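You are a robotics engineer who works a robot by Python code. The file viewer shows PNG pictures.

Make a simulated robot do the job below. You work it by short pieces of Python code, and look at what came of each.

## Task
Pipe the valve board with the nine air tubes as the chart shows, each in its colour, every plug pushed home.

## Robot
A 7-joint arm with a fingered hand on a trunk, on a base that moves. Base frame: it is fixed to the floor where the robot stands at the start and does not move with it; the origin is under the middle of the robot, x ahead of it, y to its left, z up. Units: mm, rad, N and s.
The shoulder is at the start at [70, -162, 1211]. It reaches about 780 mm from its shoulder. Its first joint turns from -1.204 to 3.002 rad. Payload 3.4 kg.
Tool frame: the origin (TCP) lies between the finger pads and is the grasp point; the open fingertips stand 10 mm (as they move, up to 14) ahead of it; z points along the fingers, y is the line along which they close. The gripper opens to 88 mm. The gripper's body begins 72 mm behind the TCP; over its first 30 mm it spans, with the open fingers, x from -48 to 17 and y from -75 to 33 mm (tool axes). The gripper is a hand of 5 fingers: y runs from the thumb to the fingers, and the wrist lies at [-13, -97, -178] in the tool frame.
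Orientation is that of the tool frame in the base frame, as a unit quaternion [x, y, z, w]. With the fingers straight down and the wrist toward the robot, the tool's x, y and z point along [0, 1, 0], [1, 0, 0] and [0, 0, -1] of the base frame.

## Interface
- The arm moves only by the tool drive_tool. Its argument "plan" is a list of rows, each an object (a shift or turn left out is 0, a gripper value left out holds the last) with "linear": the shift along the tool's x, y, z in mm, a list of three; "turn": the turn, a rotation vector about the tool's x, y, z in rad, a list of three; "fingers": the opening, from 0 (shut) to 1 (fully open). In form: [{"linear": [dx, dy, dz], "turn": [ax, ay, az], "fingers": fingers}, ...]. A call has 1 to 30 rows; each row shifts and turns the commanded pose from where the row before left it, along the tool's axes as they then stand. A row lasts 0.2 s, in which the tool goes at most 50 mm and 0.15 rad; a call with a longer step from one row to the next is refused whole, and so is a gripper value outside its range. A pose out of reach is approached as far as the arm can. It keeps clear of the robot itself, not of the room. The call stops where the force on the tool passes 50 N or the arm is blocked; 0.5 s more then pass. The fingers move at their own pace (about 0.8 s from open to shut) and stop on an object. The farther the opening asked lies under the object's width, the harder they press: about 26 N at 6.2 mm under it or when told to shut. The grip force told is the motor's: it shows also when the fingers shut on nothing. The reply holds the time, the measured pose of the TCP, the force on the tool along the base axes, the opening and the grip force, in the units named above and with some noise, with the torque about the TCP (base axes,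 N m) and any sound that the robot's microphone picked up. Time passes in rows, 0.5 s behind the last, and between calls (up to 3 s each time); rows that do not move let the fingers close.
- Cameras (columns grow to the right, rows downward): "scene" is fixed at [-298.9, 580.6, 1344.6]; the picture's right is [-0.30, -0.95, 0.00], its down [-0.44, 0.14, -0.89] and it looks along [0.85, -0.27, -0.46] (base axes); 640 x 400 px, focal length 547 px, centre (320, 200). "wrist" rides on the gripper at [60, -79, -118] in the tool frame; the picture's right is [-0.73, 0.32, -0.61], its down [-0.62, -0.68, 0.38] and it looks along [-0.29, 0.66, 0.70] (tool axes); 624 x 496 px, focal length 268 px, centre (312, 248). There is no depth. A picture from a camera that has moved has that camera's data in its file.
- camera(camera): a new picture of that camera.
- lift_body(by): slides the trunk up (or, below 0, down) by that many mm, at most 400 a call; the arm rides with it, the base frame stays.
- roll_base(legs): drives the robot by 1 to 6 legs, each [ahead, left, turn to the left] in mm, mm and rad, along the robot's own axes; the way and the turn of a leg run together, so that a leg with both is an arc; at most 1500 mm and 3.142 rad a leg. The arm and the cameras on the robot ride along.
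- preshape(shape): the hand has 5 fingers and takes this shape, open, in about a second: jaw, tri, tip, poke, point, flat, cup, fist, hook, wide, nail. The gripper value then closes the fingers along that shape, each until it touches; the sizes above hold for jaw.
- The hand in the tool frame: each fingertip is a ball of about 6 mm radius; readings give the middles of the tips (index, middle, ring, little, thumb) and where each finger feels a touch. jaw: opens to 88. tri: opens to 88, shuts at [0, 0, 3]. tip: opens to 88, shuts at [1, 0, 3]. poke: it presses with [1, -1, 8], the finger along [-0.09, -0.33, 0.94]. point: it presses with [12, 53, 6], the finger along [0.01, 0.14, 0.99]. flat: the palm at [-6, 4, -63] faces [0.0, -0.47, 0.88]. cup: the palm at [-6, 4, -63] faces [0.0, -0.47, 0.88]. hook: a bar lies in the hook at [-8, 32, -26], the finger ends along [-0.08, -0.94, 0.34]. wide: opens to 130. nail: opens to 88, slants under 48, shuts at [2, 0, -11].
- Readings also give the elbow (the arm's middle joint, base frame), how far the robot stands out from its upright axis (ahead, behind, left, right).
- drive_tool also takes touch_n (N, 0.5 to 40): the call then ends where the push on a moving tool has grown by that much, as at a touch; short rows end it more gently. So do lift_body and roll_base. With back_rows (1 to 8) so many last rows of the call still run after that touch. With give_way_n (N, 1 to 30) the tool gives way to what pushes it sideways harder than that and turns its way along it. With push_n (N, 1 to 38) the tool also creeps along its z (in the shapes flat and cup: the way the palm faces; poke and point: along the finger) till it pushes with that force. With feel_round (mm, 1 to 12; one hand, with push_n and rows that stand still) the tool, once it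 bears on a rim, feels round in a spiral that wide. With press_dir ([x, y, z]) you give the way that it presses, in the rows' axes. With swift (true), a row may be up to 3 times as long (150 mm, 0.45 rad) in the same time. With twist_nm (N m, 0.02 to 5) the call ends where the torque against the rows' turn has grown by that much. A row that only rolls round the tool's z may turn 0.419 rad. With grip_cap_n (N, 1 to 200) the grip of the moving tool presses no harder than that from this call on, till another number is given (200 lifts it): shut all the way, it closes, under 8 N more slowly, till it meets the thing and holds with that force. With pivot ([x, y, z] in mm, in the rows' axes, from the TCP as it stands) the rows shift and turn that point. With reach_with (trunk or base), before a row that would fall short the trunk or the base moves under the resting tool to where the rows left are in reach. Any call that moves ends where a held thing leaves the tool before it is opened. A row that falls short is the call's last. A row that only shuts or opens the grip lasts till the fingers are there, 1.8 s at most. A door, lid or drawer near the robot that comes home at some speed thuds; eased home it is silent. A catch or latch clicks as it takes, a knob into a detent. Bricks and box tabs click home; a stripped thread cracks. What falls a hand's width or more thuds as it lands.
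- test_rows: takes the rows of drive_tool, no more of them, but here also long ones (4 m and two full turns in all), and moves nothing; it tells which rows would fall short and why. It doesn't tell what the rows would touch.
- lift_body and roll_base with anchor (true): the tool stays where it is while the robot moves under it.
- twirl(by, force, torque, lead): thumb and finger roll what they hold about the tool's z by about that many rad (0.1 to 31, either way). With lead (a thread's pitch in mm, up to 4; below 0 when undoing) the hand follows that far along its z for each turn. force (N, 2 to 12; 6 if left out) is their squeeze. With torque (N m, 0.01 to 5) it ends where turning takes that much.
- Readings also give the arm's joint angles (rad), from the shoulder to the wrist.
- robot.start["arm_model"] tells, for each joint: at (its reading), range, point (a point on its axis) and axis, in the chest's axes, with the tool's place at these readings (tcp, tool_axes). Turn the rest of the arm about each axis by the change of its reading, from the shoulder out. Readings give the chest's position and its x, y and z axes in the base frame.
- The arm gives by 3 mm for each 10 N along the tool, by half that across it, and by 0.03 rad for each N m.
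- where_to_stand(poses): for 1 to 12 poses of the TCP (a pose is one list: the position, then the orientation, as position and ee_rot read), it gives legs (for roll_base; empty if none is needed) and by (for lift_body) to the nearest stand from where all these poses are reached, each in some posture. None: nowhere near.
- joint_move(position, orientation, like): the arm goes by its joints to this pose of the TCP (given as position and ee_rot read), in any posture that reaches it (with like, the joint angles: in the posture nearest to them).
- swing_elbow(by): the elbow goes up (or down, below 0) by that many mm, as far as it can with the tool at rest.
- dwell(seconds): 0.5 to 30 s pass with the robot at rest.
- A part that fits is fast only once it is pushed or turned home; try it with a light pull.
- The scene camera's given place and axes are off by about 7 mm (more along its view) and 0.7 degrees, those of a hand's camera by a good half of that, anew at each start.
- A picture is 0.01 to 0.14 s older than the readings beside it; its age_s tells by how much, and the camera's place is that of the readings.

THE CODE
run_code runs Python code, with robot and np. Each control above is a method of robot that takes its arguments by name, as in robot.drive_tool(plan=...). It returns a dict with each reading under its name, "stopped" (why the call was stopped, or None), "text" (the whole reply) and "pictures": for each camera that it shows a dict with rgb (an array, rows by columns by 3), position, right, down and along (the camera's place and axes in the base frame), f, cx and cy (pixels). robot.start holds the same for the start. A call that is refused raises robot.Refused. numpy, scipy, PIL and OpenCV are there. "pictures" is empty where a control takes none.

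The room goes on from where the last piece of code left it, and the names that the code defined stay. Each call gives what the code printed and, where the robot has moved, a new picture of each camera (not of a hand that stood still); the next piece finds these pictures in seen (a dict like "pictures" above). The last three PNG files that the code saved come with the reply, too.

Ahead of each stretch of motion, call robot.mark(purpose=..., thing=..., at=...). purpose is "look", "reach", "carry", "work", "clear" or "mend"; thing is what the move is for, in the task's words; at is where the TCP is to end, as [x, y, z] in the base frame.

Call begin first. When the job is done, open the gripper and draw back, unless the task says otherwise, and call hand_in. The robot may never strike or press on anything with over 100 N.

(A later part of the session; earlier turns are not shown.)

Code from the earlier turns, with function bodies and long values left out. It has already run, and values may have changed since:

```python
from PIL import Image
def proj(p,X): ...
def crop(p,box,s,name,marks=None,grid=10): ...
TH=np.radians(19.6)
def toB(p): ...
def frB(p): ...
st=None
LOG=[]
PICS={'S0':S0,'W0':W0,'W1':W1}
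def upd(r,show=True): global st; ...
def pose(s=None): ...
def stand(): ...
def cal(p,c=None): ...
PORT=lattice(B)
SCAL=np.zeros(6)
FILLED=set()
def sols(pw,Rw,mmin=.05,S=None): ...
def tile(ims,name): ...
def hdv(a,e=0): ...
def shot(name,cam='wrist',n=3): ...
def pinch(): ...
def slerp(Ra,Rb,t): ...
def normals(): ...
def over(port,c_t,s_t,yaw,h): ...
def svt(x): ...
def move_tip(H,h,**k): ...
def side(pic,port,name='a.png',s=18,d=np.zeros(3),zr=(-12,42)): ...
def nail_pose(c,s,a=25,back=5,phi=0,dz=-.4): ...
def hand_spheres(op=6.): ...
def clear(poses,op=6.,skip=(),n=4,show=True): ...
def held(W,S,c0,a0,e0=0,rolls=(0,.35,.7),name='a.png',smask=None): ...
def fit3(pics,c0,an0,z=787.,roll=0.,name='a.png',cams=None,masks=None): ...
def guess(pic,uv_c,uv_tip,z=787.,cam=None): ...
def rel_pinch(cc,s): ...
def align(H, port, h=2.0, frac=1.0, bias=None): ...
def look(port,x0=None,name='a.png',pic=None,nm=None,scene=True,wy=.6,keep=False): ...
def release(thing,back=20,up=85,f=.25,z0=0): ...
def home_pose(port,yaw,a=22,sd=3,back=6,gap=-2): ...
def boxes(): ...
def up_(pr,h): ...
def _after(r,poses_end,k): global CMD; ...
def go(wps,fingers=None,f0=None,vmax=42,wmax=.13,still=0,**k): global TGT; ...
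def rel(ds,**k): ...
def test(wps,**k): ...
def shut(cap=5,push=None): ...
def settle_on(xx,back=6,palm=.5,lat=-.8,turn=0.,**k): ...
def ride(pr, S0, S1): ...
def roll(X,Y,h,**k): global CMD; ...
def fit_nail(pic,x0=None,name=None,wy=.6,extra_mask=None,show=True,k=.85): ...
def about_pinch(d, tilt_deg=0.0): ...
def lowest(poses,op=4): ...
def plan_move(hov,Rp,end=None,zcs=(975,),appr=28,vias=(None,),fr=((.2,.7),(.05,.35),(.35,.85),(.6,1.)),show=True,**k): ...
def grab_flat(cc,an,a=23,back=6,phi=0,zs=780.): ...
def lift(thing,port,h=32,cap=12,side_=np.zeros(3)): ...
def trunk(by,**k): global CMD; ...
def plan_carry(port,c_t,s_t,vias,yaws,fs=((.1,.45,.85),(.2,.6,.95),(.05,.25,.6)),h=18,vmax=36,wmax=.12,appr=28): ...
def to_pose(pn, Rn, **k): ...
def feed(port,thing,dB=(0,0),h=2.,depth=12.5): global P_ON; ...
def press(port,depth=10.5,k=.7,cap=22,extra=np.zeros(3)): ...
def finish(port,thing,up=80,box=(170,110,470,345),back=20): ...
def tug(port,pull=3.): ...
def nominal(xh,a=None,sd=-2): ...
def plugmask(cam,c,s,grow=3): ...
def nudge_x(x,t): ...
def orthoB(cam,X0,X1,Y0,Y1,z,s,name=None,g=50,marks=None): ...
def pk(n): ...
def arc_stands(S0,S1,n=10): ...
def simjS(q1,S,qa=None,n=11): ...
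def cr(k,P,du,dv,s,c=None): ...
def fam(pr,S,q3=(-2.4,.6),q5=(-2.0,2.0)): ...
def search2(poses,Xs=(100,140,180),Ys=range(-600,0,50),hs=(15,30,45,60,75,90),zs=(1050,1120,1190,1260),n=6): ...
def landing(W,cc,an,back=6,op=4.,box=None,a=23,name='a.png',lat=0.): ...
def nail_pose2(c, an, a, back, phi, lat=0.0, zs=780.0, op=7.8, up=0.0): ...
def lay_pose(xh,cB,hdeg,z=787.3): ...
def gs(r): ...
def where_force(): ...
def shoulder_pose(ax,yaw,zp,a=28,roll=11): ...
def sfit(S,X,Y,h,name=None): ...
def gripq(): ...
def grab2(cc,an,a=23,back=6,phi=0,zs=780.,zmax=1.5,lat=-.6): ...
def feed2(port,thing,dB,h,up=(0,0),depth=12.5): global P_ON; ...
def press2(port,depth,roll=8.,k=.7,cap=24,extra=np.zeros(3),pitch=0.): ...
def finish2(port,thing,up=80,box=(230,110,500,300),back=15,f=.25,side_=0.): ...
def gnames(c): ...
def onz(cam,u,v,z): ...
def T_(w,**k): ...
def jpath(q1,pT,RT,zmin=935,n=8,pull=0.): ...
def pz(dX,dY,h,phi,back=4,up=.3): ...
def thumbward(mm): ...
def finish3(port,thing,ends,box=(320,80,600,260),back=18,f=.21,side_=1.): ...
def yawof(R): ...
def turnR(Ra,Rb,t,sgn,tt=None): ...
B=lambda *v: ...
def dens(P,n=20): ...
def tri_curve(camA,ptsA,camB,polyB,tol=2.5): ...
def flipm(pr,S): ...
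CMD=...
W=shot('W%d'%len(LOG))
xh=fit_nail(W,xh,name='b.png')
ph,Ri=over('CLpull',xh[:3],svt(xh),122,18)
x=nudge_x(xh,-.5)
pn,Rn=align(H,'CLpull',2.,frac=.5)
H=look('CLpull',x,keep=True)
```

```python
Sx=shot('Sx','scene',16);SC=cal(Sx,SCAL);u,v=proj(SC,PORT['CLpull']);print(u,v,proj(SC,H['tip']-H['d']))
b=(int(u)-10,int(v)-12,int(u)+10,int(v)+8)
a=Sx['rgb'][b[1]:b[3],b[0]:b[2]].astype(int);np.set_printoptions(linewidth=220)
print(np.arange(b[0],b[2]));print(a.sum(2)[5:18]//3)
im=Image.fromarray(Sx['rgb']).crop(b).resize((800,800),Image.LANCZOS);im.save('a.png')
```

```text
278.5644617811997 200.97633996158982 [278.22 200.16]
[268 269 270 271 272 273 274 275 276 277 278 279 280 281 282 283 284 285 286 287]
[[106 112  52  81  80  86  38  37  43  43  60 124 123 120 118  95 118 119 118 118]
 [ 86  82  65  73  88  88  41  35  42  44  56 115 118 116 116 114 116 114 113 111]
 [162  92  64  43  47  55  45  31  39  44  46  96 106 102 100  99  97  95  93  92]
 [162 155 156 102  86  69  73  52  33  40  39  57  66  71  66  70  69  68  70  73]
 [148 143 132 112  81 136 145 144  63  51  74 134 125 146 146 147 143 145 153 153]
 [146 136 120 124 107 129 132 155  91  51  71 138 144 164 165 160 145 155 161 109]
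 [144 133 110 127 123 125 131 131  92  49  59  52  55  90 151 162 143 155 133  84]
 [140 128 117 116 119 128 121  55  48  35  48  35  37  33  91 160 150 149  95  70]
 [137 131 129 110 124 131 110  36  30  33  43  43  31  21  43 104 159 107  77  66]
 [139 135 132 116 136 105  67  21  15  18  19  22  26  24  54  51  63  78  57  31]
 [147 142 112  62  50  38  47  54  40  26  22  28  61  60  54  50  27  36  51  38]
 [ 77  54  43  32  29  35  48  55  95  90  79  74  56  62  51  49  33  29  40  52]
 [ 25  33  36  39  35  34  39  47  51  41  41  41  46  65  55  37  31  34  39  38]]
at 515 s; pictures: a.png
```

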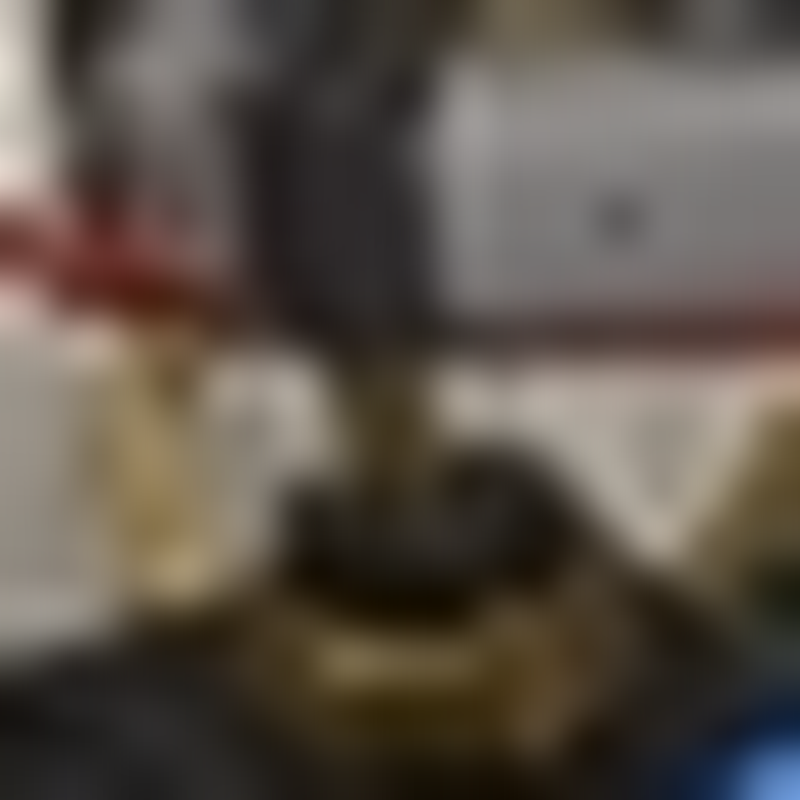

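```python
feed2('CLpull','yellow air tube, plug into CLAMP PULL',(-1.0,-1.8),1.9)
```

```text
t 516.6 stop None p [669.2 381.8 860.6] F [-0.1, 0.1, 5.1] open 8.5 grip 11.6 q [ 0.14  1.3  -0.85  1.44 -1.09 -0.57  1.16] marg 0.84
  moved [ -0.4  -2.5 -10.9] asked [ -0.3  -2.  -14.4]  [3.5, 8.3, -11.1] [1.1, -11.8, -11.5] 
   index centre [  3.5   8.3 -11.1] z 859.9 touch-centre (tool) [-0.4 -2.2 -0.7] elev 17.0
   thumb centre [  1.1 -11.8 -11.5] z 863.2 touch-centre (tool) [-0.9  3.6 -0.4] elev 13.0
  drift [ -0.1  -0.5 -10.9]
at 517 s; pictures: scene, wrist, a.png
```

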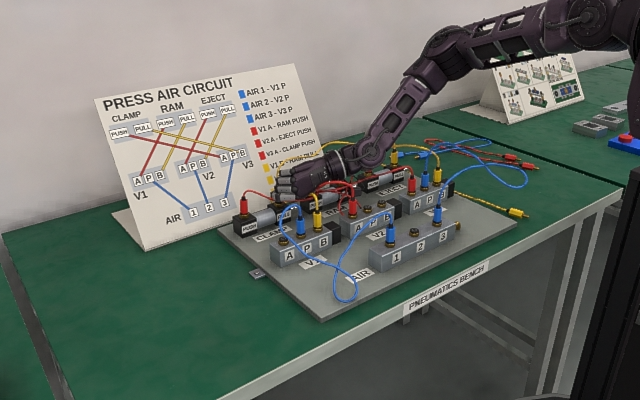

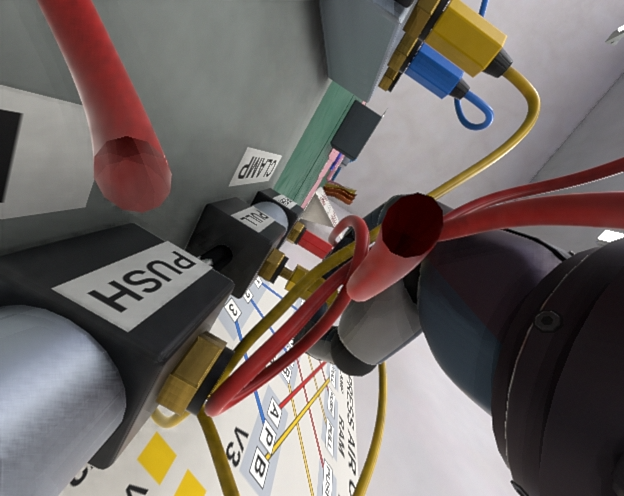

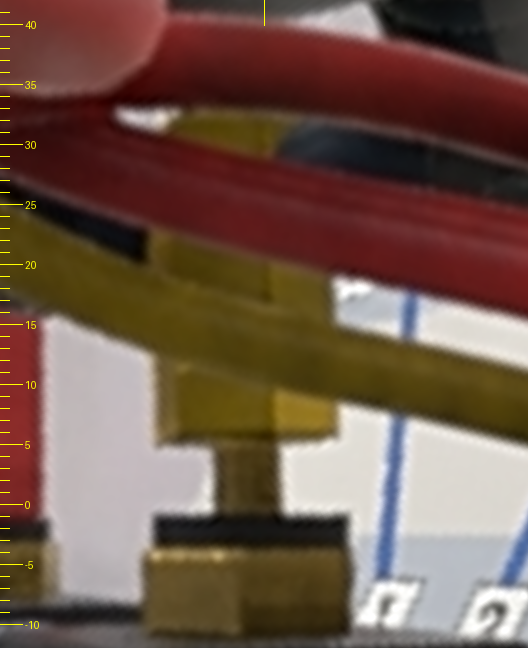

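```python
press2('CLpull',6.2+(20-5.1)*.4,roll=7,k=0,extra=thumbward(1.8),cap=200,pitch=3)
```

```text
clearance [(8.2, 'board', 'cam', 0), (16.1, 'CL', 'ttip', 0), (16.9, 'RAMpush', 'tbase', 0)]
t 517.9 stop None p [670.4 381.2 852.5] F [-1.3, 3.1, 14.5] open 6.8 grip 26.0 q [ 0.11  1.27 -0.82  1.37 -1.28 -0.58  1.45] marg 0.83
  heard snap
   index centre [  3.2   9.  -11.1] z 853.7 touch-centre (tool) [ 0.1 -2.5 -0.5] elev -3.0
   thumb centre [ -0.6 -10.  -12.8] z 856.3 touch-centre (tool) [0.4 3.7 0.8] elev -5.0
at 518 s; pictures: scene, wrist, a.png
```

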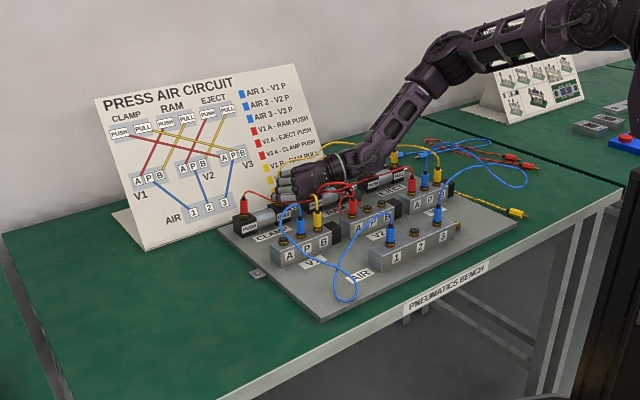

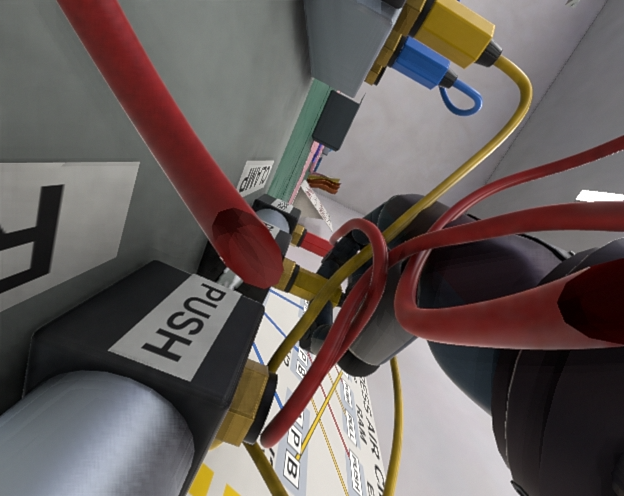

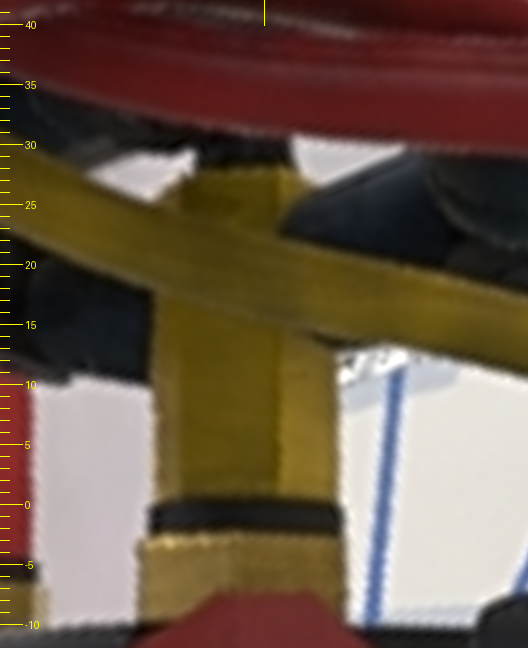

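```python
def finish4(port,thing,ends,box=(200,85,460,265),back=18,f=.25,side_=0.,tn=5):
    i0=tug(port);Fz=st['force'][2];FILLED.add(port);z0=min(0,Fz*.5)
    p,R=pose();hb=R[:,2].copy();hb[2]=0;hb/=np.linalg.norm(hb);k=back/20;sv=-R[:,1]*side_;sv[2]=0
    ds=[sv*.5+[0,0,z0],sv+[0,0,z0],sv+[0,0,z0+2]-hb*4*k,sv+[0,0,z0+8]-hb*14*k,sv+[0,0,20]-hb*22*k]
    es=[frB(np.array(e,float)) for e in ends]
    robot.mark(purpose='clear',thing=thing,at=(p+ds[-1]+es[-1]).tolist())
    r=rel(ds,fingers=f);print(st.get('heard'),st.get('touch'))
    r=rel(es,touch_n=tn);print(st.get('heard'),st.get('touch'))
    W=shot('W%d'%len(LOG));S=shot('S%d'%len(LOG),'scene',6);tile([i0,side(W,port,None,10)],'a.png');crop(S,box,4,'b.png');return W,S
W,S=finish4('CLpull','yellow air tube, plug in CLAMP PULL',[(-2,-1,25),(-6,-2,50),(-14,-2,75),(-26,-2,100)])
```

```text
t 518.7 stop None p [670.  379.9 854.5] F [0.5, 0.1, 4.1] open 6.7 grip 25.7 q [ 0.1   1.28 -0.82  1.39 -1.26 -0.58  1.43] marg 0.84
  moved [-0.4 -1.3  2. ] asked [-0.3  0.8  8.2]  [3.2, 9.0, -11.1] [-0.3, -10.6, -13.0] 
t 519.3 stop None p [670.9 382.  855.5] F [0.7, -0.1, -5.6] open 6.4 grip 25.9 q [ 0.1   1.29 -0.82  1.41 -1.24 -0.58  1.41] marg 0.83
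  moved [0.9 2.1 1. ] asked [0.  0.  3.4]  [3.2, 9.0, -11.1] [2.5, -10.6, -11.9] 
t 520.8 stop None p [658.  364.6 879. ] F [0.2, -0.1, -0.3] open 18.0 grip 0.1 q [ 0.04  1.4  -0.82  1.58 -1.09 -0.67  1.31] marg 0.75
  moved [-12.9 -17.4  23.5] asked [-11.9 -15.8  20. ]  [3.1, 8.9, -14.7] [1.9, -7.7, -15.2] 
None None
t 525.5 stop None p [632.2 353.1 981. ] F [-0.4, -0.4, 0.2] open 22.6 grip 0.0 q [ 0.04  1.71 -0.79  1.95 -0.75 -0.76  1.15] marg 0.57
  moved [-25.8 -11.5 102. ] asked [-23.8 -10.6 100. ]  [1.3, 17.0, -10.8] [1.6, -18.7, -12.2] 
None None
at 525 s; pictures: scene, wrist, a.png, b.png
```

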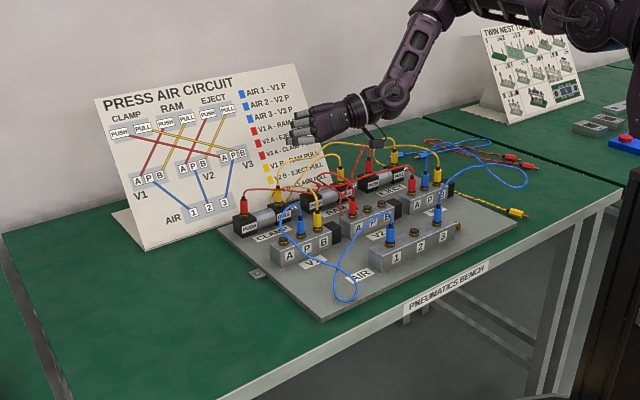

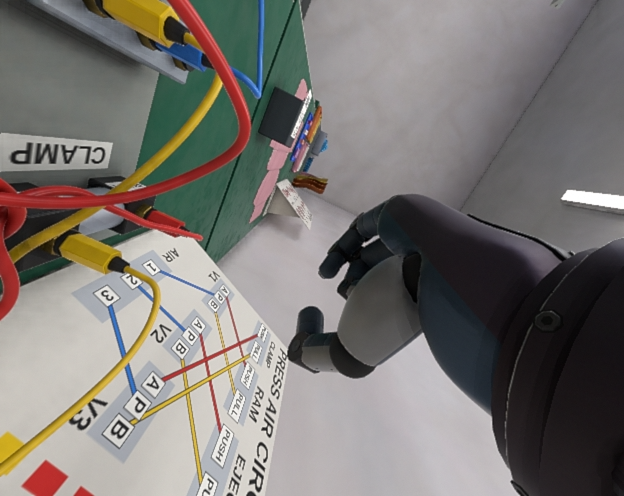

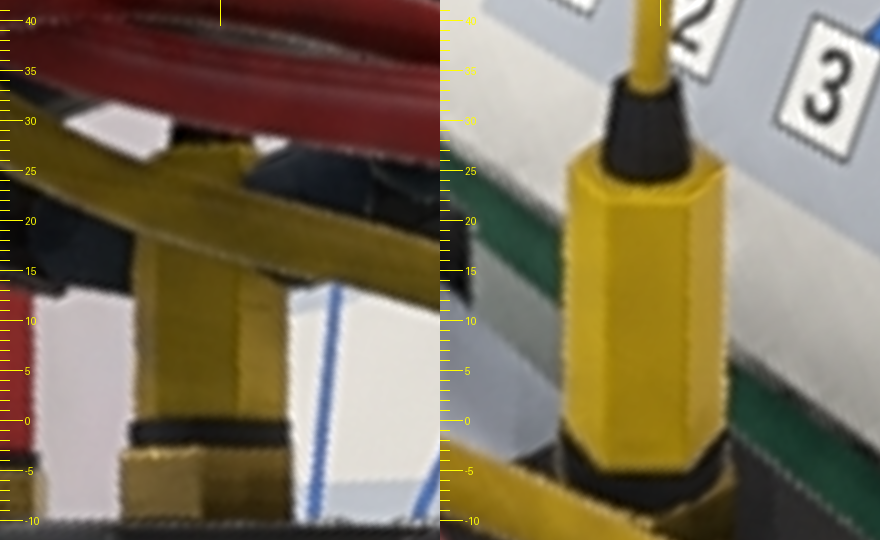

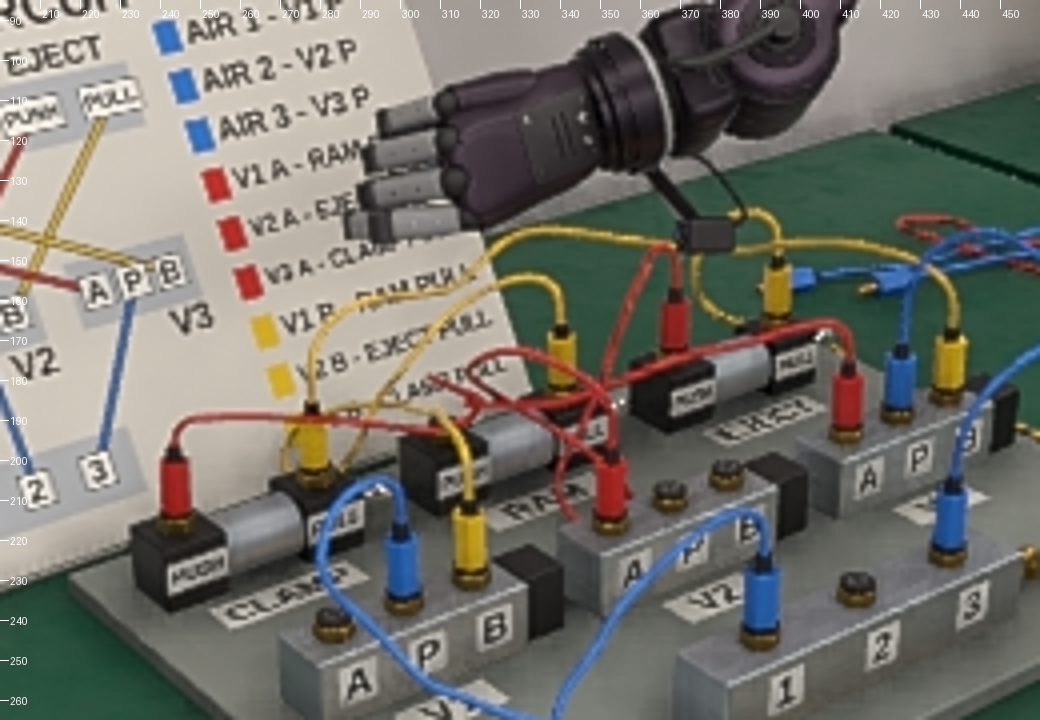

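```python
Xw=B(815,-480,783);cand=[]
for k_,p_ in PICS.items():
    try:
        if p_['rgb'].shape[1]!=624: continue
        c_=cal(p_);d_=Xw-c_['position']
        if d_@c_['along']<=0: continue
        u,v=proj(c_,Xw)
        if 20<u<604 and 20<v<476 and not(u>330 and v>190): cand.append((round(np.linalg.norm(d_)**2/(-d_[2])),k_,int(u),int(v),toB(c_['position']).round().tolist()))
    except Exception as e: pass
cand.sort();print(cand[:10])
ims=[orthoB(cal(PICS[c_[1]]),560,960,-640,-260,783,1.8) for c_ in cand[:2]];tile(ims,'a.png')
S=shot('Sx','scene',16);orthoB(cal(S,SCAL),420,1000,-640,-220,783,1.8,'b.png')
```

```text
[(196, 'W198', 215, 299, [859.0, -418.0, 943.0]), (202, 'W194', 228, 290, [865.0, -415.0, 943.0]), (345, 'W167', 267, 167, [829.0, -313.0, 913.0]), (352, 'W171', 277, 199, [807.0, -305.0, 944.0]), (356, 'W159', 208, 184, [780.0, -307.0, 937.0]), (356, 'weave', 208, 184, [780.0, -307.0, 937.0]), (357, 'W164', 181, 200, [788.0, -305.0, 939.0]), (360, 'W193', 218, 363, [865.0, -414.0, 1122.0]), (361, 'W160', 197, 156, [808.0, -310.0, 902.0]), (379, 'W161', 182, 164, [789.0, -304.0, 907.0])]
at 525 s; pictures: a.png, b.png
```

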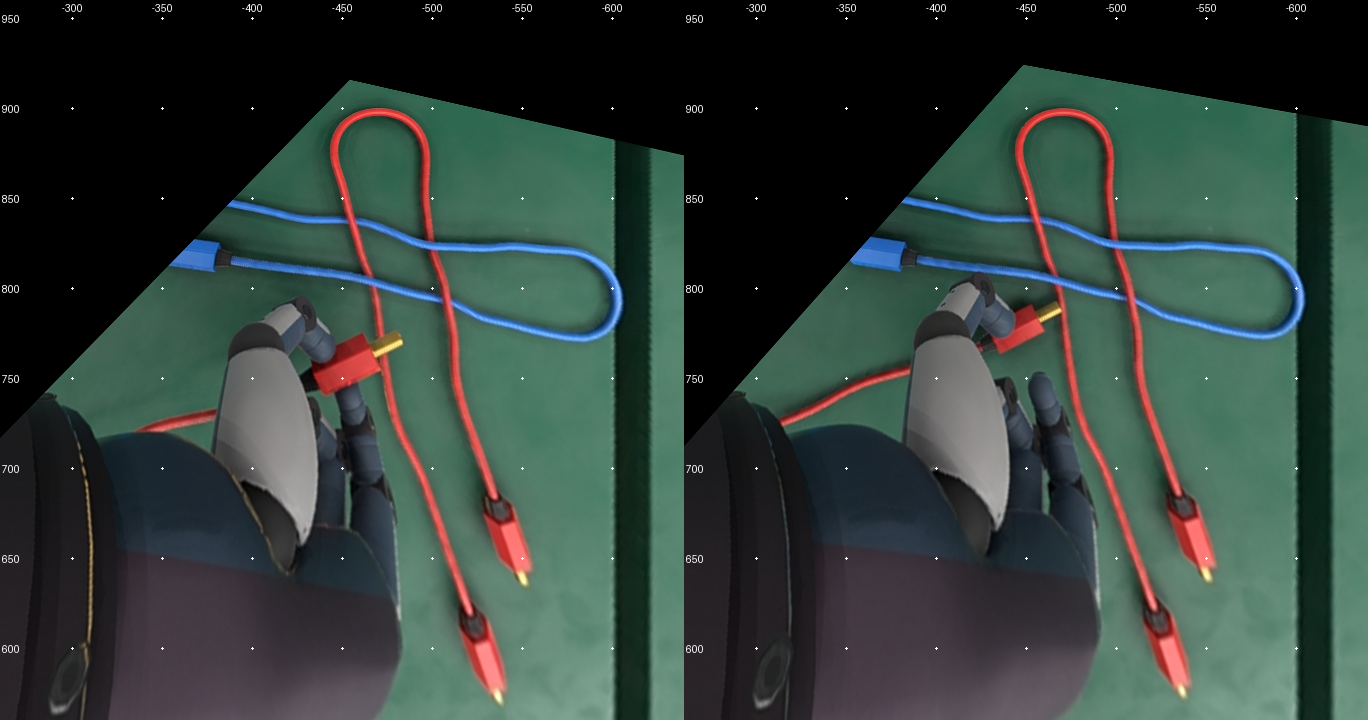

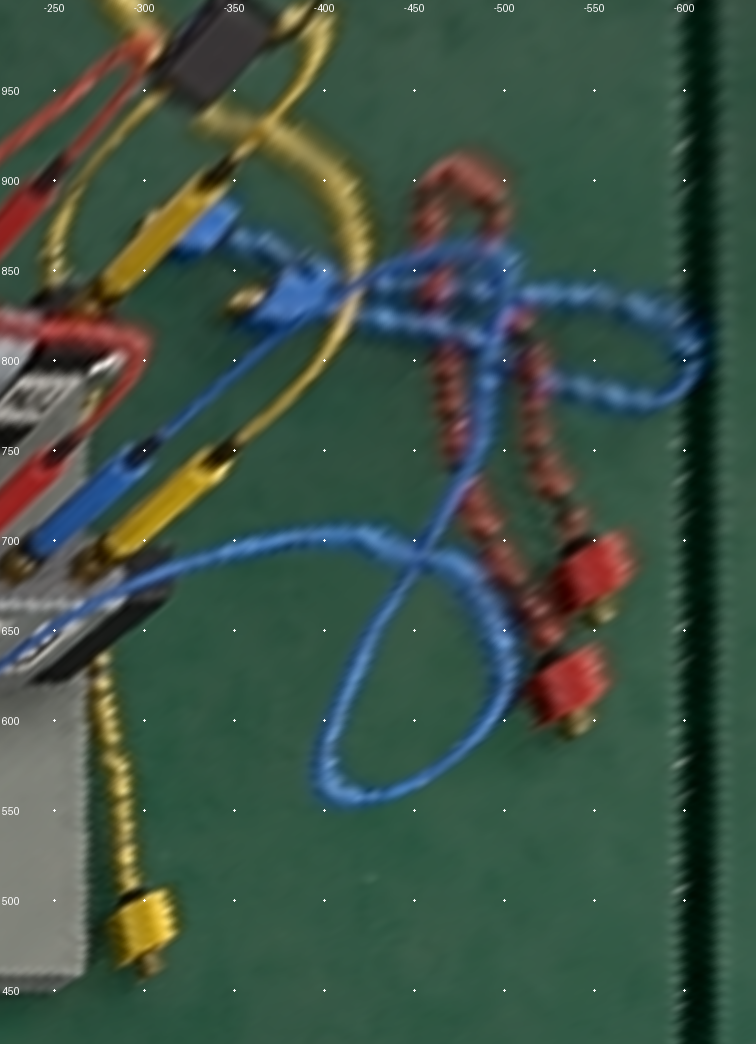

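```python
def np_(X,Y,h,a=23): return nail_pose(B(X,Y,787),hdv(np.radians(h)+TH),a,6)
PS={'push0':np_(603,-548,88),'push1':np_(607,-385,88),'b1':np_(820,-370,85),'b1set':np_(690,-465,170),'r1':np_(612,-370,155),'r1set':np_(940,-280,50),'r2':np_(671,-537,200),'r2set':np_(760,-360,115),'b2':np_(862,-316,82),
    'V2P':home_pose('V2P',124,a=18),'AIR2':home_pose('AIR2',93,a=18),'y1':np_(488,-295,187),'V2B':home_pose('V2B',119,a=18)}
search2(list(PS.values()),Xs=(140,180),Ys=range(-650,-350,50),hs=(45,60,75,90),zs=(1120,1160,1200,1240),n=6)
for k_,pr in PS.items():
    m,q=fam(pr,(180,-545,np.radians(62),1200));print(k_,round(m,2),None if q is None else q.round(2))
```

```text
(0.07, 180, -400, 60, 1240, [0.2, 0.43, 0.78, 0.46, 0.87, 0.1, 0.07, 1.06, 0.83, 0.99, 0.4, 0.64, 0.86])
   (0.07, 180, -400, 45, 1200, [0.1, 0.32, 0.87, 0.56, 0.74, 0.07, 0.18, 0.99, 0.88, 0.89, 0.09, 0.56, 0.88])
   (0.04, 180, -450, 75, 1240, [0.1, 0.27, 0.52, 0.4, 0.68, 0.04, 0.08, 0.76, 0.8, 1.0, 0.42, 0.64, 0.88])
   (0.02, 180, -500, 75, 1200, [0.02, 0.3, 0.61, 0.14, 0.7, 0.19, 0.24, 0.44, 0.82, 0.99, 0.1, 0.54, 0.89])
   (0.01, 180, -500, 60, 1160, [0.08, 0.18, 0.74, 0.57, 0.56, 0.21, 0.34, 0.83, 0.75, 0.9, 0.01, 0.48, 0.77])
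   (-0.0, 180, -450, 90, 1240, [-0.0])
push0 0.21 [-0.94  0.2   0.55  2.19  0.21 -0.71  1.13]
push1 0.25 [-0.49  0.43  0.06  2.16 -0.16 -1.16  1.54]
b1 0.72 [ 0.37  1.24 -1.    1.46  0.3  -0.69  2.2 ]
b1set 0.79 [ 0.52  1.46 -1.5   1.34 -0.03  0.62  1.57]
r1 0.72 [ 0.41  1.4  -1.31  1.79  0.28 -0.03  1.46]
r1set -9 None
r2 0.39 [ 0.61  1.44 -1.63  1.17 -0.28  1.03  1.32]
r2set 0.98 [ 0.13  1.29 -0.8   1.53  0.38 -0.33  1.73]
b2 0.79 [ 0.89  1.08 -1.54  1.14  0.49 -0.61  2.2 ]
V2P 0.7 [ 1.14  0.43 -1.85  1.05 -0.55 -0.58  0.79]
AIR2 0.3 [ 0.67 -0.08 -0.88  0.97 -0.85 -1.12  0.1 ]
y1 0.68 [ 0.99  1.11 -1.85  1.83  1.54 -0.2   0.  ]
V2B 0.86 [ 0.67  0.46 -0.97  1.27 -0.48 -0.54 -0.02]
at 525 s; pictures: none, as the robot has not moved
```

```python
for S_ in((180,-545,62,1200),(180,-520,60,1180),(180,-500,55,1200),(180,-480,60,1200),(180,-500,65,1210)):
    s_=(S_[0],S_[1],np.radians(S_[2]),S_[3])
    print(S_,{k_:round(float(fam(pr,s_)[0]),2) for k_,pr in PS.items()})
    print('    ',[round(float(fam(np_(*x),s_)[0]),2) for x in((920,-320,65),(920,-340,60),(930,-380,45),(915,-300,75))])
```

```text
(180, -545, 62, 1200) {'push0': 0.21, 'push1': 0.25, 'b1': 0.72, 'b1set': 0.79, 'r1': 0.72, 'r1set': -9.0, 'r2': 0.39, 'r2set': 0.98, 'b2': 0.79, 'V2P': 0.7, 'AIR2': 0.3, 'y1': 0.68, 'V2B': 0.86}
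     [0.35, 0.42, 0.37, 0.31]
(180, -520, 60, 1180) {'push0': 0.11, 'push1': 0.22, 'b1': 0.71, 'b1set': 0.77, 'r1': 0.65, 'r1set': -9.0, 'r2': 0.36, 'r2set': 0.9, 'b2': 0.76, 'V2P': 0.89, 'AIR2': 0.27, 'y1': 0.58, 'V2B': 0.84}
     [0.53, 0.59, 0.54, 0.51]
(180, -500, 55, 1200) {'push0': 0.23, 'push1': 0.33, 'b1': 0.74, 'b1set': 0.74, 'r1': 0.72, 'r1set': -9.0, 'r2': 0.35, 'r2set': 0.97, 'b2': 0.8, 'V2P': 0.83, 'AIR2': 0.28, 'y1': 0.64, 'V2B': 0.83}
     [0.42, 0.48, 0.43, 0.4]
(180, -480, 60, 1200) {'push0': 0.08, 'push1': 0.3, 'b1': 0.78, 'b1set': 0.69, 'r1': 0.7, 'r1set': -9.0, 'r2': 0.32, 'r2set': 0.89, 'b2': 0.81, 'V2P': 0.92, 'AIR2': 0.24, 'y1': 0.57, 'V2B': 0.87}
     [0.56, 0.61, 0.55, 0.54]
(180, -500, 65, 1210) {'push0': 0.13, 'push1': 0.34, 'b1': 0.8, 'b1set': 0.69, 'r1': 0.73, 'r1set': -9.0, 'r2': 0.32, 'r2set': 0.75, 'b2': 0.81, 'V2P': 0.96, 'AIR2': 0.34, 'y1': 0.61, 'V2B': 0.9}
     [0.5, 0.55, 0.5, 0.48]
at 525 s; pictures: none, as the robot has not moved
```

```python
g,Rp=np_(610,-523,198);robot.mark(purpose='reach',thing='red air tube, to untangle it from the blue one',at=g.tolist())
S0=stand();S1=(178,-512,np.radians(58));p,R=pose()
P=[ride((p+[0,0,50],R),S0,s_) for s_ in arc_stands(S0,S1)];clear(P,op=6);print(lowest(P),np.round([s_[0] for s_ in arc_stands(S0,S1)]))
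trunk(50);roll(178,-512,58)
W=shot('weave2');Image.fromarray(W['rgb']).resize((1248,992),Image.BICUBIC).save('a.png')
w=plan_move(g+[0,0,26+45],Rp,[(g+[0,0,45],Rp)],zcs=(990,),appr=40)
```

```text
clearance [(110.2, 'V3Aboot', 'cam', 2), (110.3, 'EJpullboot', 'cam', 4), (113.5, 'V3Pboot', 'cam', 2), (114.5, 'V2Aboot', 'cam', 0)]
[ 982.  982.  982.  982.  982. 1028. 1032. 9999. 9999. 9999.] [179. 184. 188. 190. 192. 191. 190. 187. 183. 178.]
t 526.7 stop None p [ 632.4  353.5 1029.8] F [0.4, -1.1, 0.3] open 22.6 grip 0.1 q [ 0.06  1.71 -0.8   1.95 -0.75 -0.75  1.15] marg 0.57
t 528.8 stop None p [ 925.8  -78.3 1030.5] F [-0.2, -0.5, 0.0] open 22.6 grip 0.0 q [ 0.06  1.71 -0.81  1.95 -0.76 -0.76  1.16] marg 0.57
  stand [ 182.31 -502.47    1.01 1250.4 ] tcp [ 846. -384. 1030.]
990 None 0.2 0.7 16 every row is in reach
  clearance [(71.0, 'table', 'ttip', 14), (209.7, 'EJpullboot', 'iPIP', 2), (217.2, 'EJpull', 'iPIP', 2), (234.1, 'sol3', 'iPIP', 14)]
   lowest over board [9999 9999 9999 9999 9999 9999 9999 9999 9999 9999 9999 9999 9999 9999 9999]
at 529 s; pictures: scene, wrist, a.png
```

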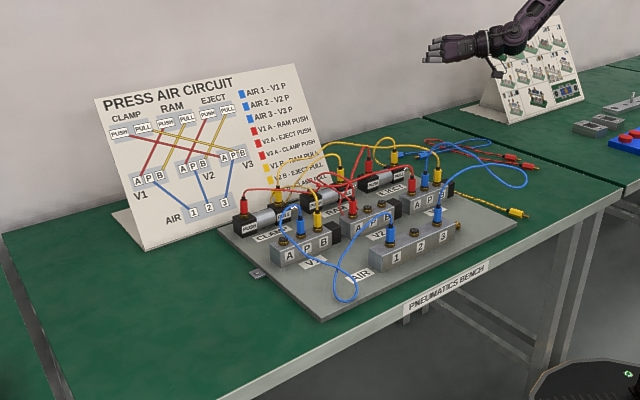

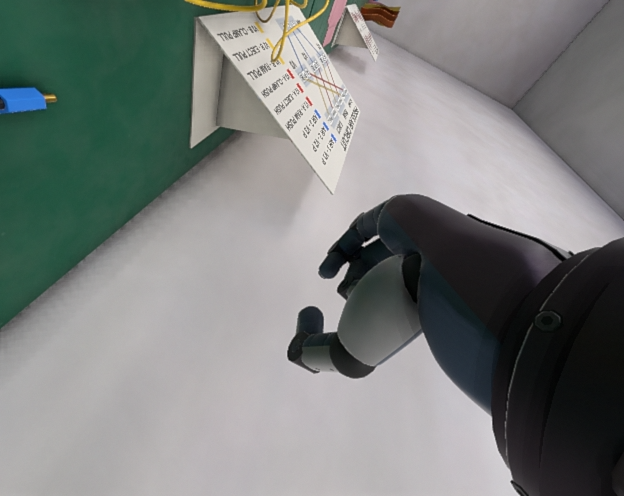

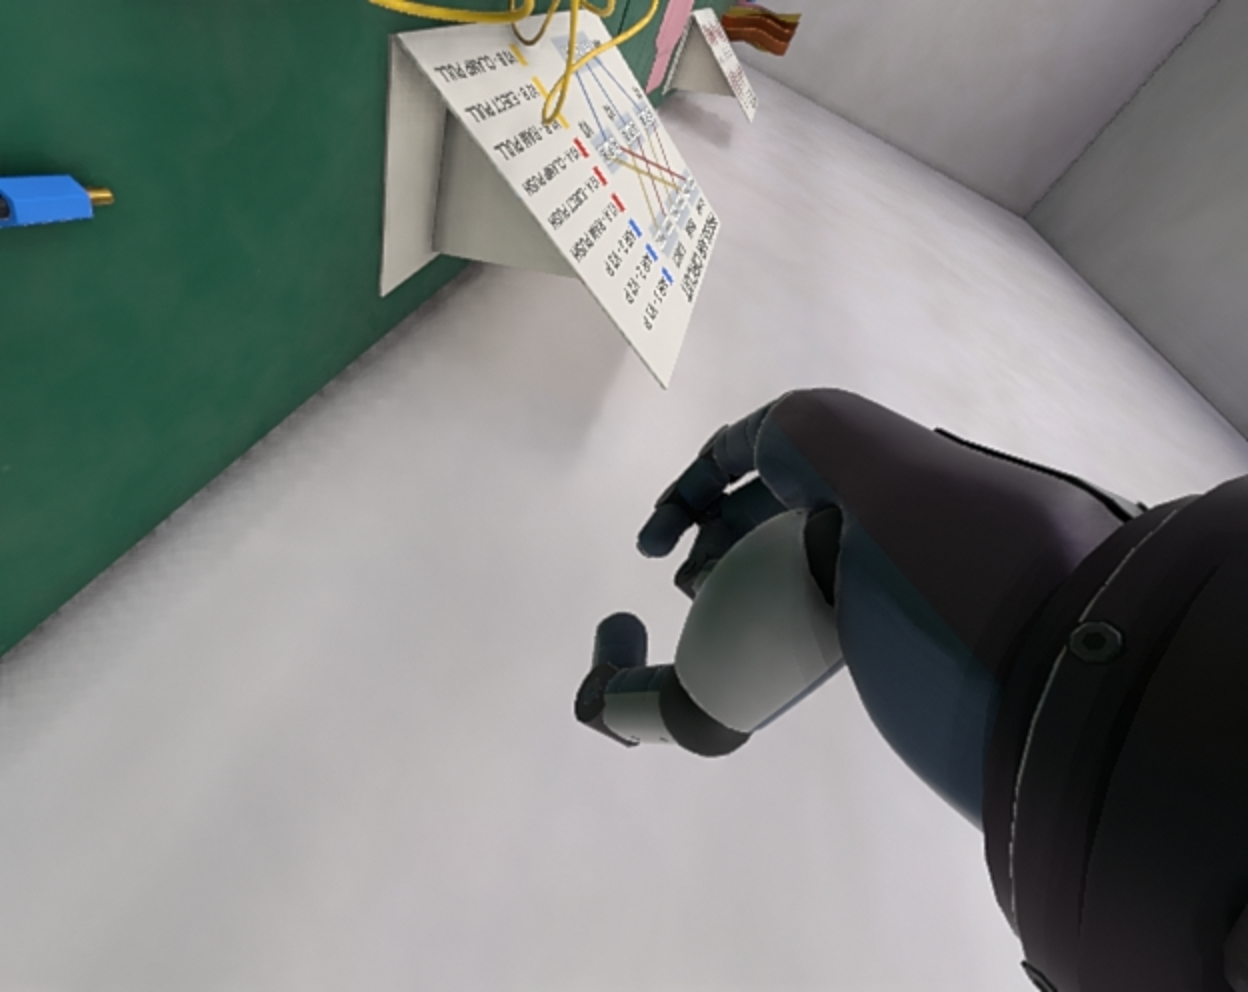

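```python
SC=cal(shot('Sx','scene',4),SCAL);print('neighbour chart foot',onz(SC,511,123,780),onz(SC,460,109,780),onz(SC,583,103,780))
Q,e,m=sols(g,Rp,S=(182,-502,1.01,1205));k=(Q[:,2]<.3)&(m>.15);print(toB(e[k]).round()[::3],toB(g+Rp@np.array([-13,-97,-178])).round())
go(w,fingers=.27)
```

```text
neighbour chart foot [ 854.9 -790.2  780. ] [1046.  -777.3  780. ] [  831.9 -1158.    780. ]
[[ 607. -697. 1145.]
 [ 568. -725. 1099.]
 [ 629. -666. 1168.]
 [ 594. -709. 1131.]
 [ 555. -729. 1082.]] [ 720. -588.  935.]
t 532.4 stop None p [ 753.8 -284.7  846.4] F [0.5, -0.2, 0.1] open 24.2 grip 0.0 q [ 0.52  1.59 -1.54  1.59 -0.37  0.79  1.41] marg 0.62
  err [ 1.6  0.6 -0.4] [-4.  2.  3.] elbow [ 625. -687. 1232.]
at 532 s; pictures: scene, wrist
```

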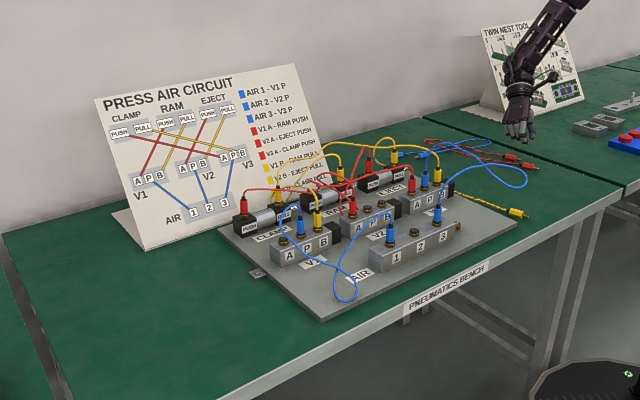

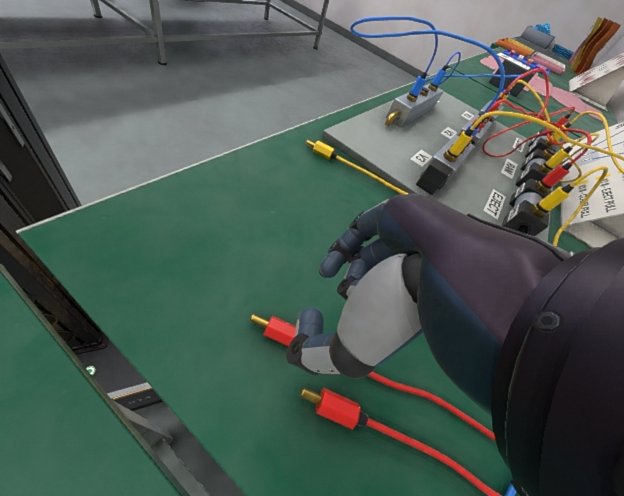

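```python
W0=shot('W%d'%len(LOG));trunk(-45)
W=shot('W%d'%len(LOG));cc,an=fit3([W,W0],B(610,-523,787),np.radians(198)+TH,name='b.png');print(toB(cc).round(1),np.degrees(an-TH));landing(W,cc,an,op=7.8)
```

```text
t 533.5 stop None p [ 753.8 -284.1  802. ] F [0.0, 0.0, 0.0] open 24.2 grip 0.1 q [ 0.52  1.59 -1.54  1.59 -0.37  0.79  1.41] marg 0.62
lying [ 748.8 -287.5] heading 219.1 cost 18.6
[ 609. -522.  787.] 199.4697658045524
at 534 s; pictures: scene, wrist, b.png, a.png
```

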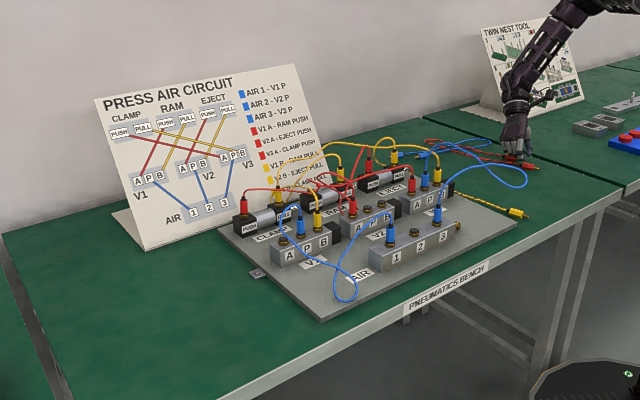

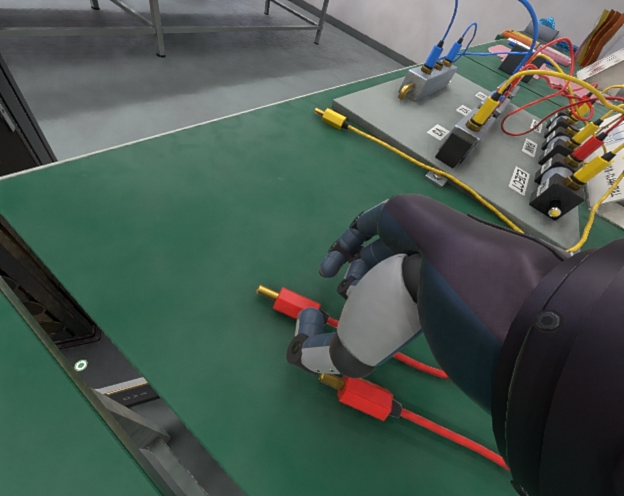

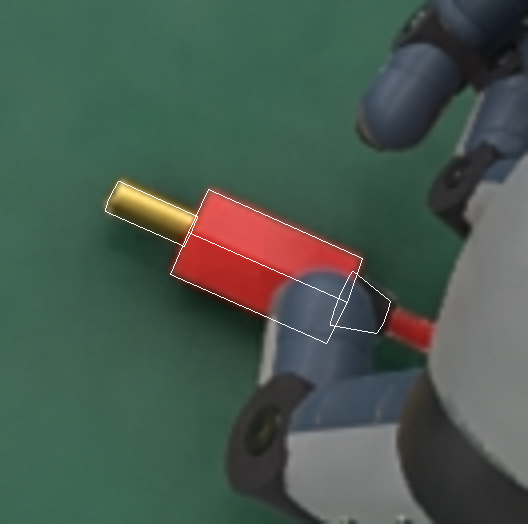

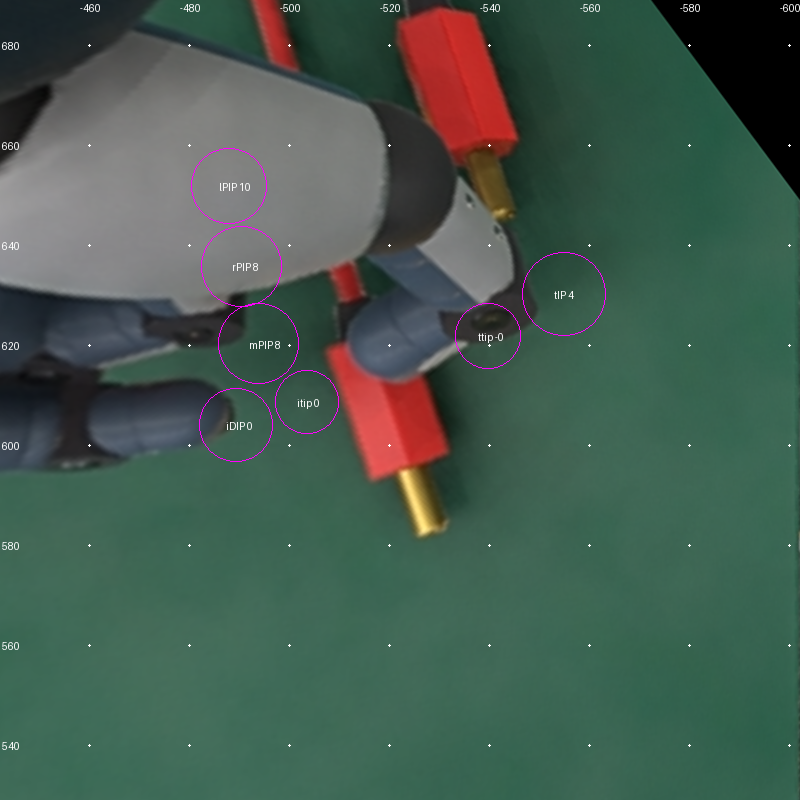

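```python
def plug_pose(X,Y,h,dz=0.,a=23):
    g_,R_=np_(X,Y,h,a);return g_+[0,0,dz],R_
def shift_plug(thing,pts,vmax=30,wmax=.11,test_only=False):
    # pts: (X,Y,heading,height); the hand keeps the height it had on the bench
    z0=pose()[0][2];w=[]
    for X,Y,h,dz in pts:
        g_,R_=np_(X,Y,h);g_[2]=z0+dz;w.append((g_,R_))
    p,R=CMD;w=[(p+[0,0,min(10,pts[0][3])],R)]+w
    ok=T_(w,vmax=vmax,wmax=wmax)
    if ok and not test_only:
        robot.mark(purpose='carry',thing=thing,at=w[-1][0].tolist());go(w,vmax=vmax,wmax=wmax,fingers=0);normals()
    return ok
ok=grab2(cc,an);print(ok,pinch())
if ok or pinch()[2]<788.4:
    shift_plug('red air tube, to untangle it from the blue one',[(604,-490,188,14),(606,-430,168,14),(626,-380,147,10),(630,-374,144,1.5)])
```

```text
t 534.9 stop None p [ 751.  -286.2  777.9] F [-0.9, 0.9, 0.2] open 24.2 grip 0.0 q [ 0.49  1.52 -1.56  1.51 -0.34  0.79  1.34] marg 0.62
  err [-0.2 -1.1  1.1] [ 4.  3. -5.] elbow [ 626. -676. 1165.] 
pinch along -5.1 lat -1.3 up 1.9 tips z [np.float64(788.2), np.float64(789.6)]
t 535.6 stop None p [ 751.1 -285.   775.4] F [0.7, -0.4, 2.1] open 24.3 grip 0.1 q [ 0.49  1.51 -1.56  1.51 -0.34  0.79  1.33] marg 0.62
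pinch along -6.4 lat -0.7 up -0.2 tips z [np.float64(786.5), np.float64(787.1)]
[None, [-8.9, -0.8, -19.8], None, None, [-3.3, -20.1, -5.3]]
t 536.5 stop None p [ 751.  -284.9  774.9] F [-0.4, 0.1, 1.4] open 14.7 grip 5.4 q [ 0.48  1.51 -1.56  1.51 -0.34  0.79  1.33] marg 0.62
   [3.0, 10.8, -10.6] [1.8, -16.2, -12.0]
   index centre [  3.   10.8 -10.6] z 785.9 touch-centre (tool) [-0.2 -5.2 -1. ] elev 9.0
   thumb centre [  1.8 -16.2 -12. ] z 786.6 touch-centre (tool) [-2.9  2.7  2.7] elev -49.0
   others [[-8.1, 1.3, -20.4], None, None]
sum of normals -39.909574011105384
False [ 754.44 -285.64  786.23]
11 every row is in reach
t 540.0 stop None p [ 721.7 -142.6  777. ] F [0.3, 0.0, -0.4] open 10.8 grip 3.2 q [-0.44  1.24 -0.31  1.84  0.87 -0.22  0.74] marg 0.67
  err [-0.7 -1.5  0.6] [ 3. -3. -1.] elbow [ 589. -703. 1097.] 
   index centre [  3.    8.5 -11.4] z 788.7 touch-centre (tool) [ 0.1 -2.6 -0.4] elev 9.0
   thumb centre [  2.2 -14.  -10.8] z 787.8 touch-centre (tool) [-1.   5.5  0.9] elev -12.0
at 540 s; pictures: scene, wrist
```

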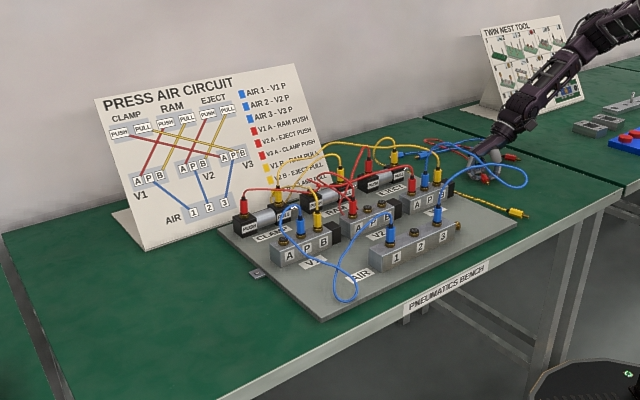

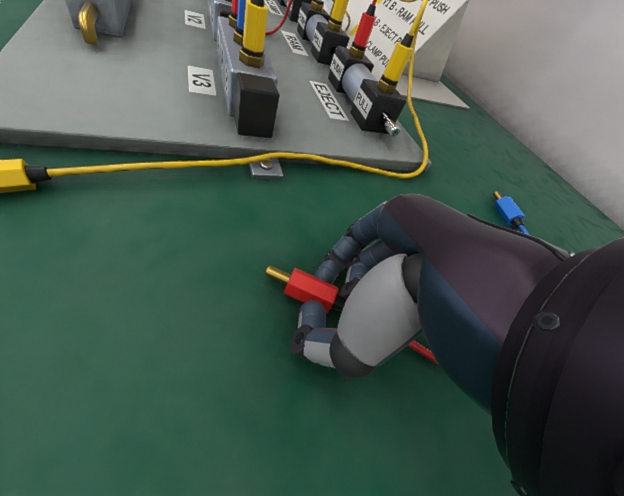

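```python
def hop(thing0,thing1,X,Y,h,up=60,f=.27,via=None):
    p,R=CMD;g,Rp=np_(X,Y,h);hov=g+[0,0,26]
    robot.mark(purpose='clear',thing=thing0,at=(p+[0,0,28]).tolist())
    rel([[0,0,0],[0,0,.5],[0,0,4],[0,0,14],[0,0,28]],fingers=f);p,R=CMD
    def at(t): q=p*(1-t)+hov*t;q[2]=776+up;return q
    w=[(at(.2),slerp(R,Rp,.2)),(at(.85),slerp(R,Rp,.9)),(hov,Rp)]
    if T_(w+[(g,Rp)]):
        robot.mark(purpose='reach',thing=thing1,at=g.tolist());go(w);return True
    return False
if hop('red air tube','blue air tube, to untangle it from the red one',820,-370,85):
    W=shot('W%d'%len(LOG));cc,an=fit3([W],B(820,-370,787),np.radians(85)+TH,name='b.png');print(toB(cc).round(1),np.degrees(an-TH));landing(W,cc,an,op=7.8)
    S=shot('S%d'%len(LOG),'scene',8);crop(S,(380,115,560,205),6,'c.png')
```

```text
t 542.6 stop None p [ 722.7 -140.6  805.1] F [-0.3, 0.1, 0.1] open 23.8 grip 0.1 q [-0.57  1.31 -0.17  1.92  0.85 -0.25  0.82] marg 0.58
  moved [ 1.   2.  28.1] asked [ 0  0 28]  [1.6, 17.7, -9.9] [1.3, -18.7, -10.7] 
10 every row is in reach
t 545.1 stop None p [898.6 -77.9 800.6] F [0.1, 0.5, 0.6] open 23.8 grip 0.1 q [-0.12  0.83  0.06  1.58  0.35 -0.91  1.38] marg 0.51
  err [ 0.3 -1.4 -1.2] [-2. -1.  6.] elbow [ 556. -649.  999.] 
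lying [897.4 -70.1] heading 102.5 cost 11.0
[ 821.9 -367.1  787. ] 82.91624993400359
at 545 s; pictures: scene, wrist, b.png, a.png, c.png
```

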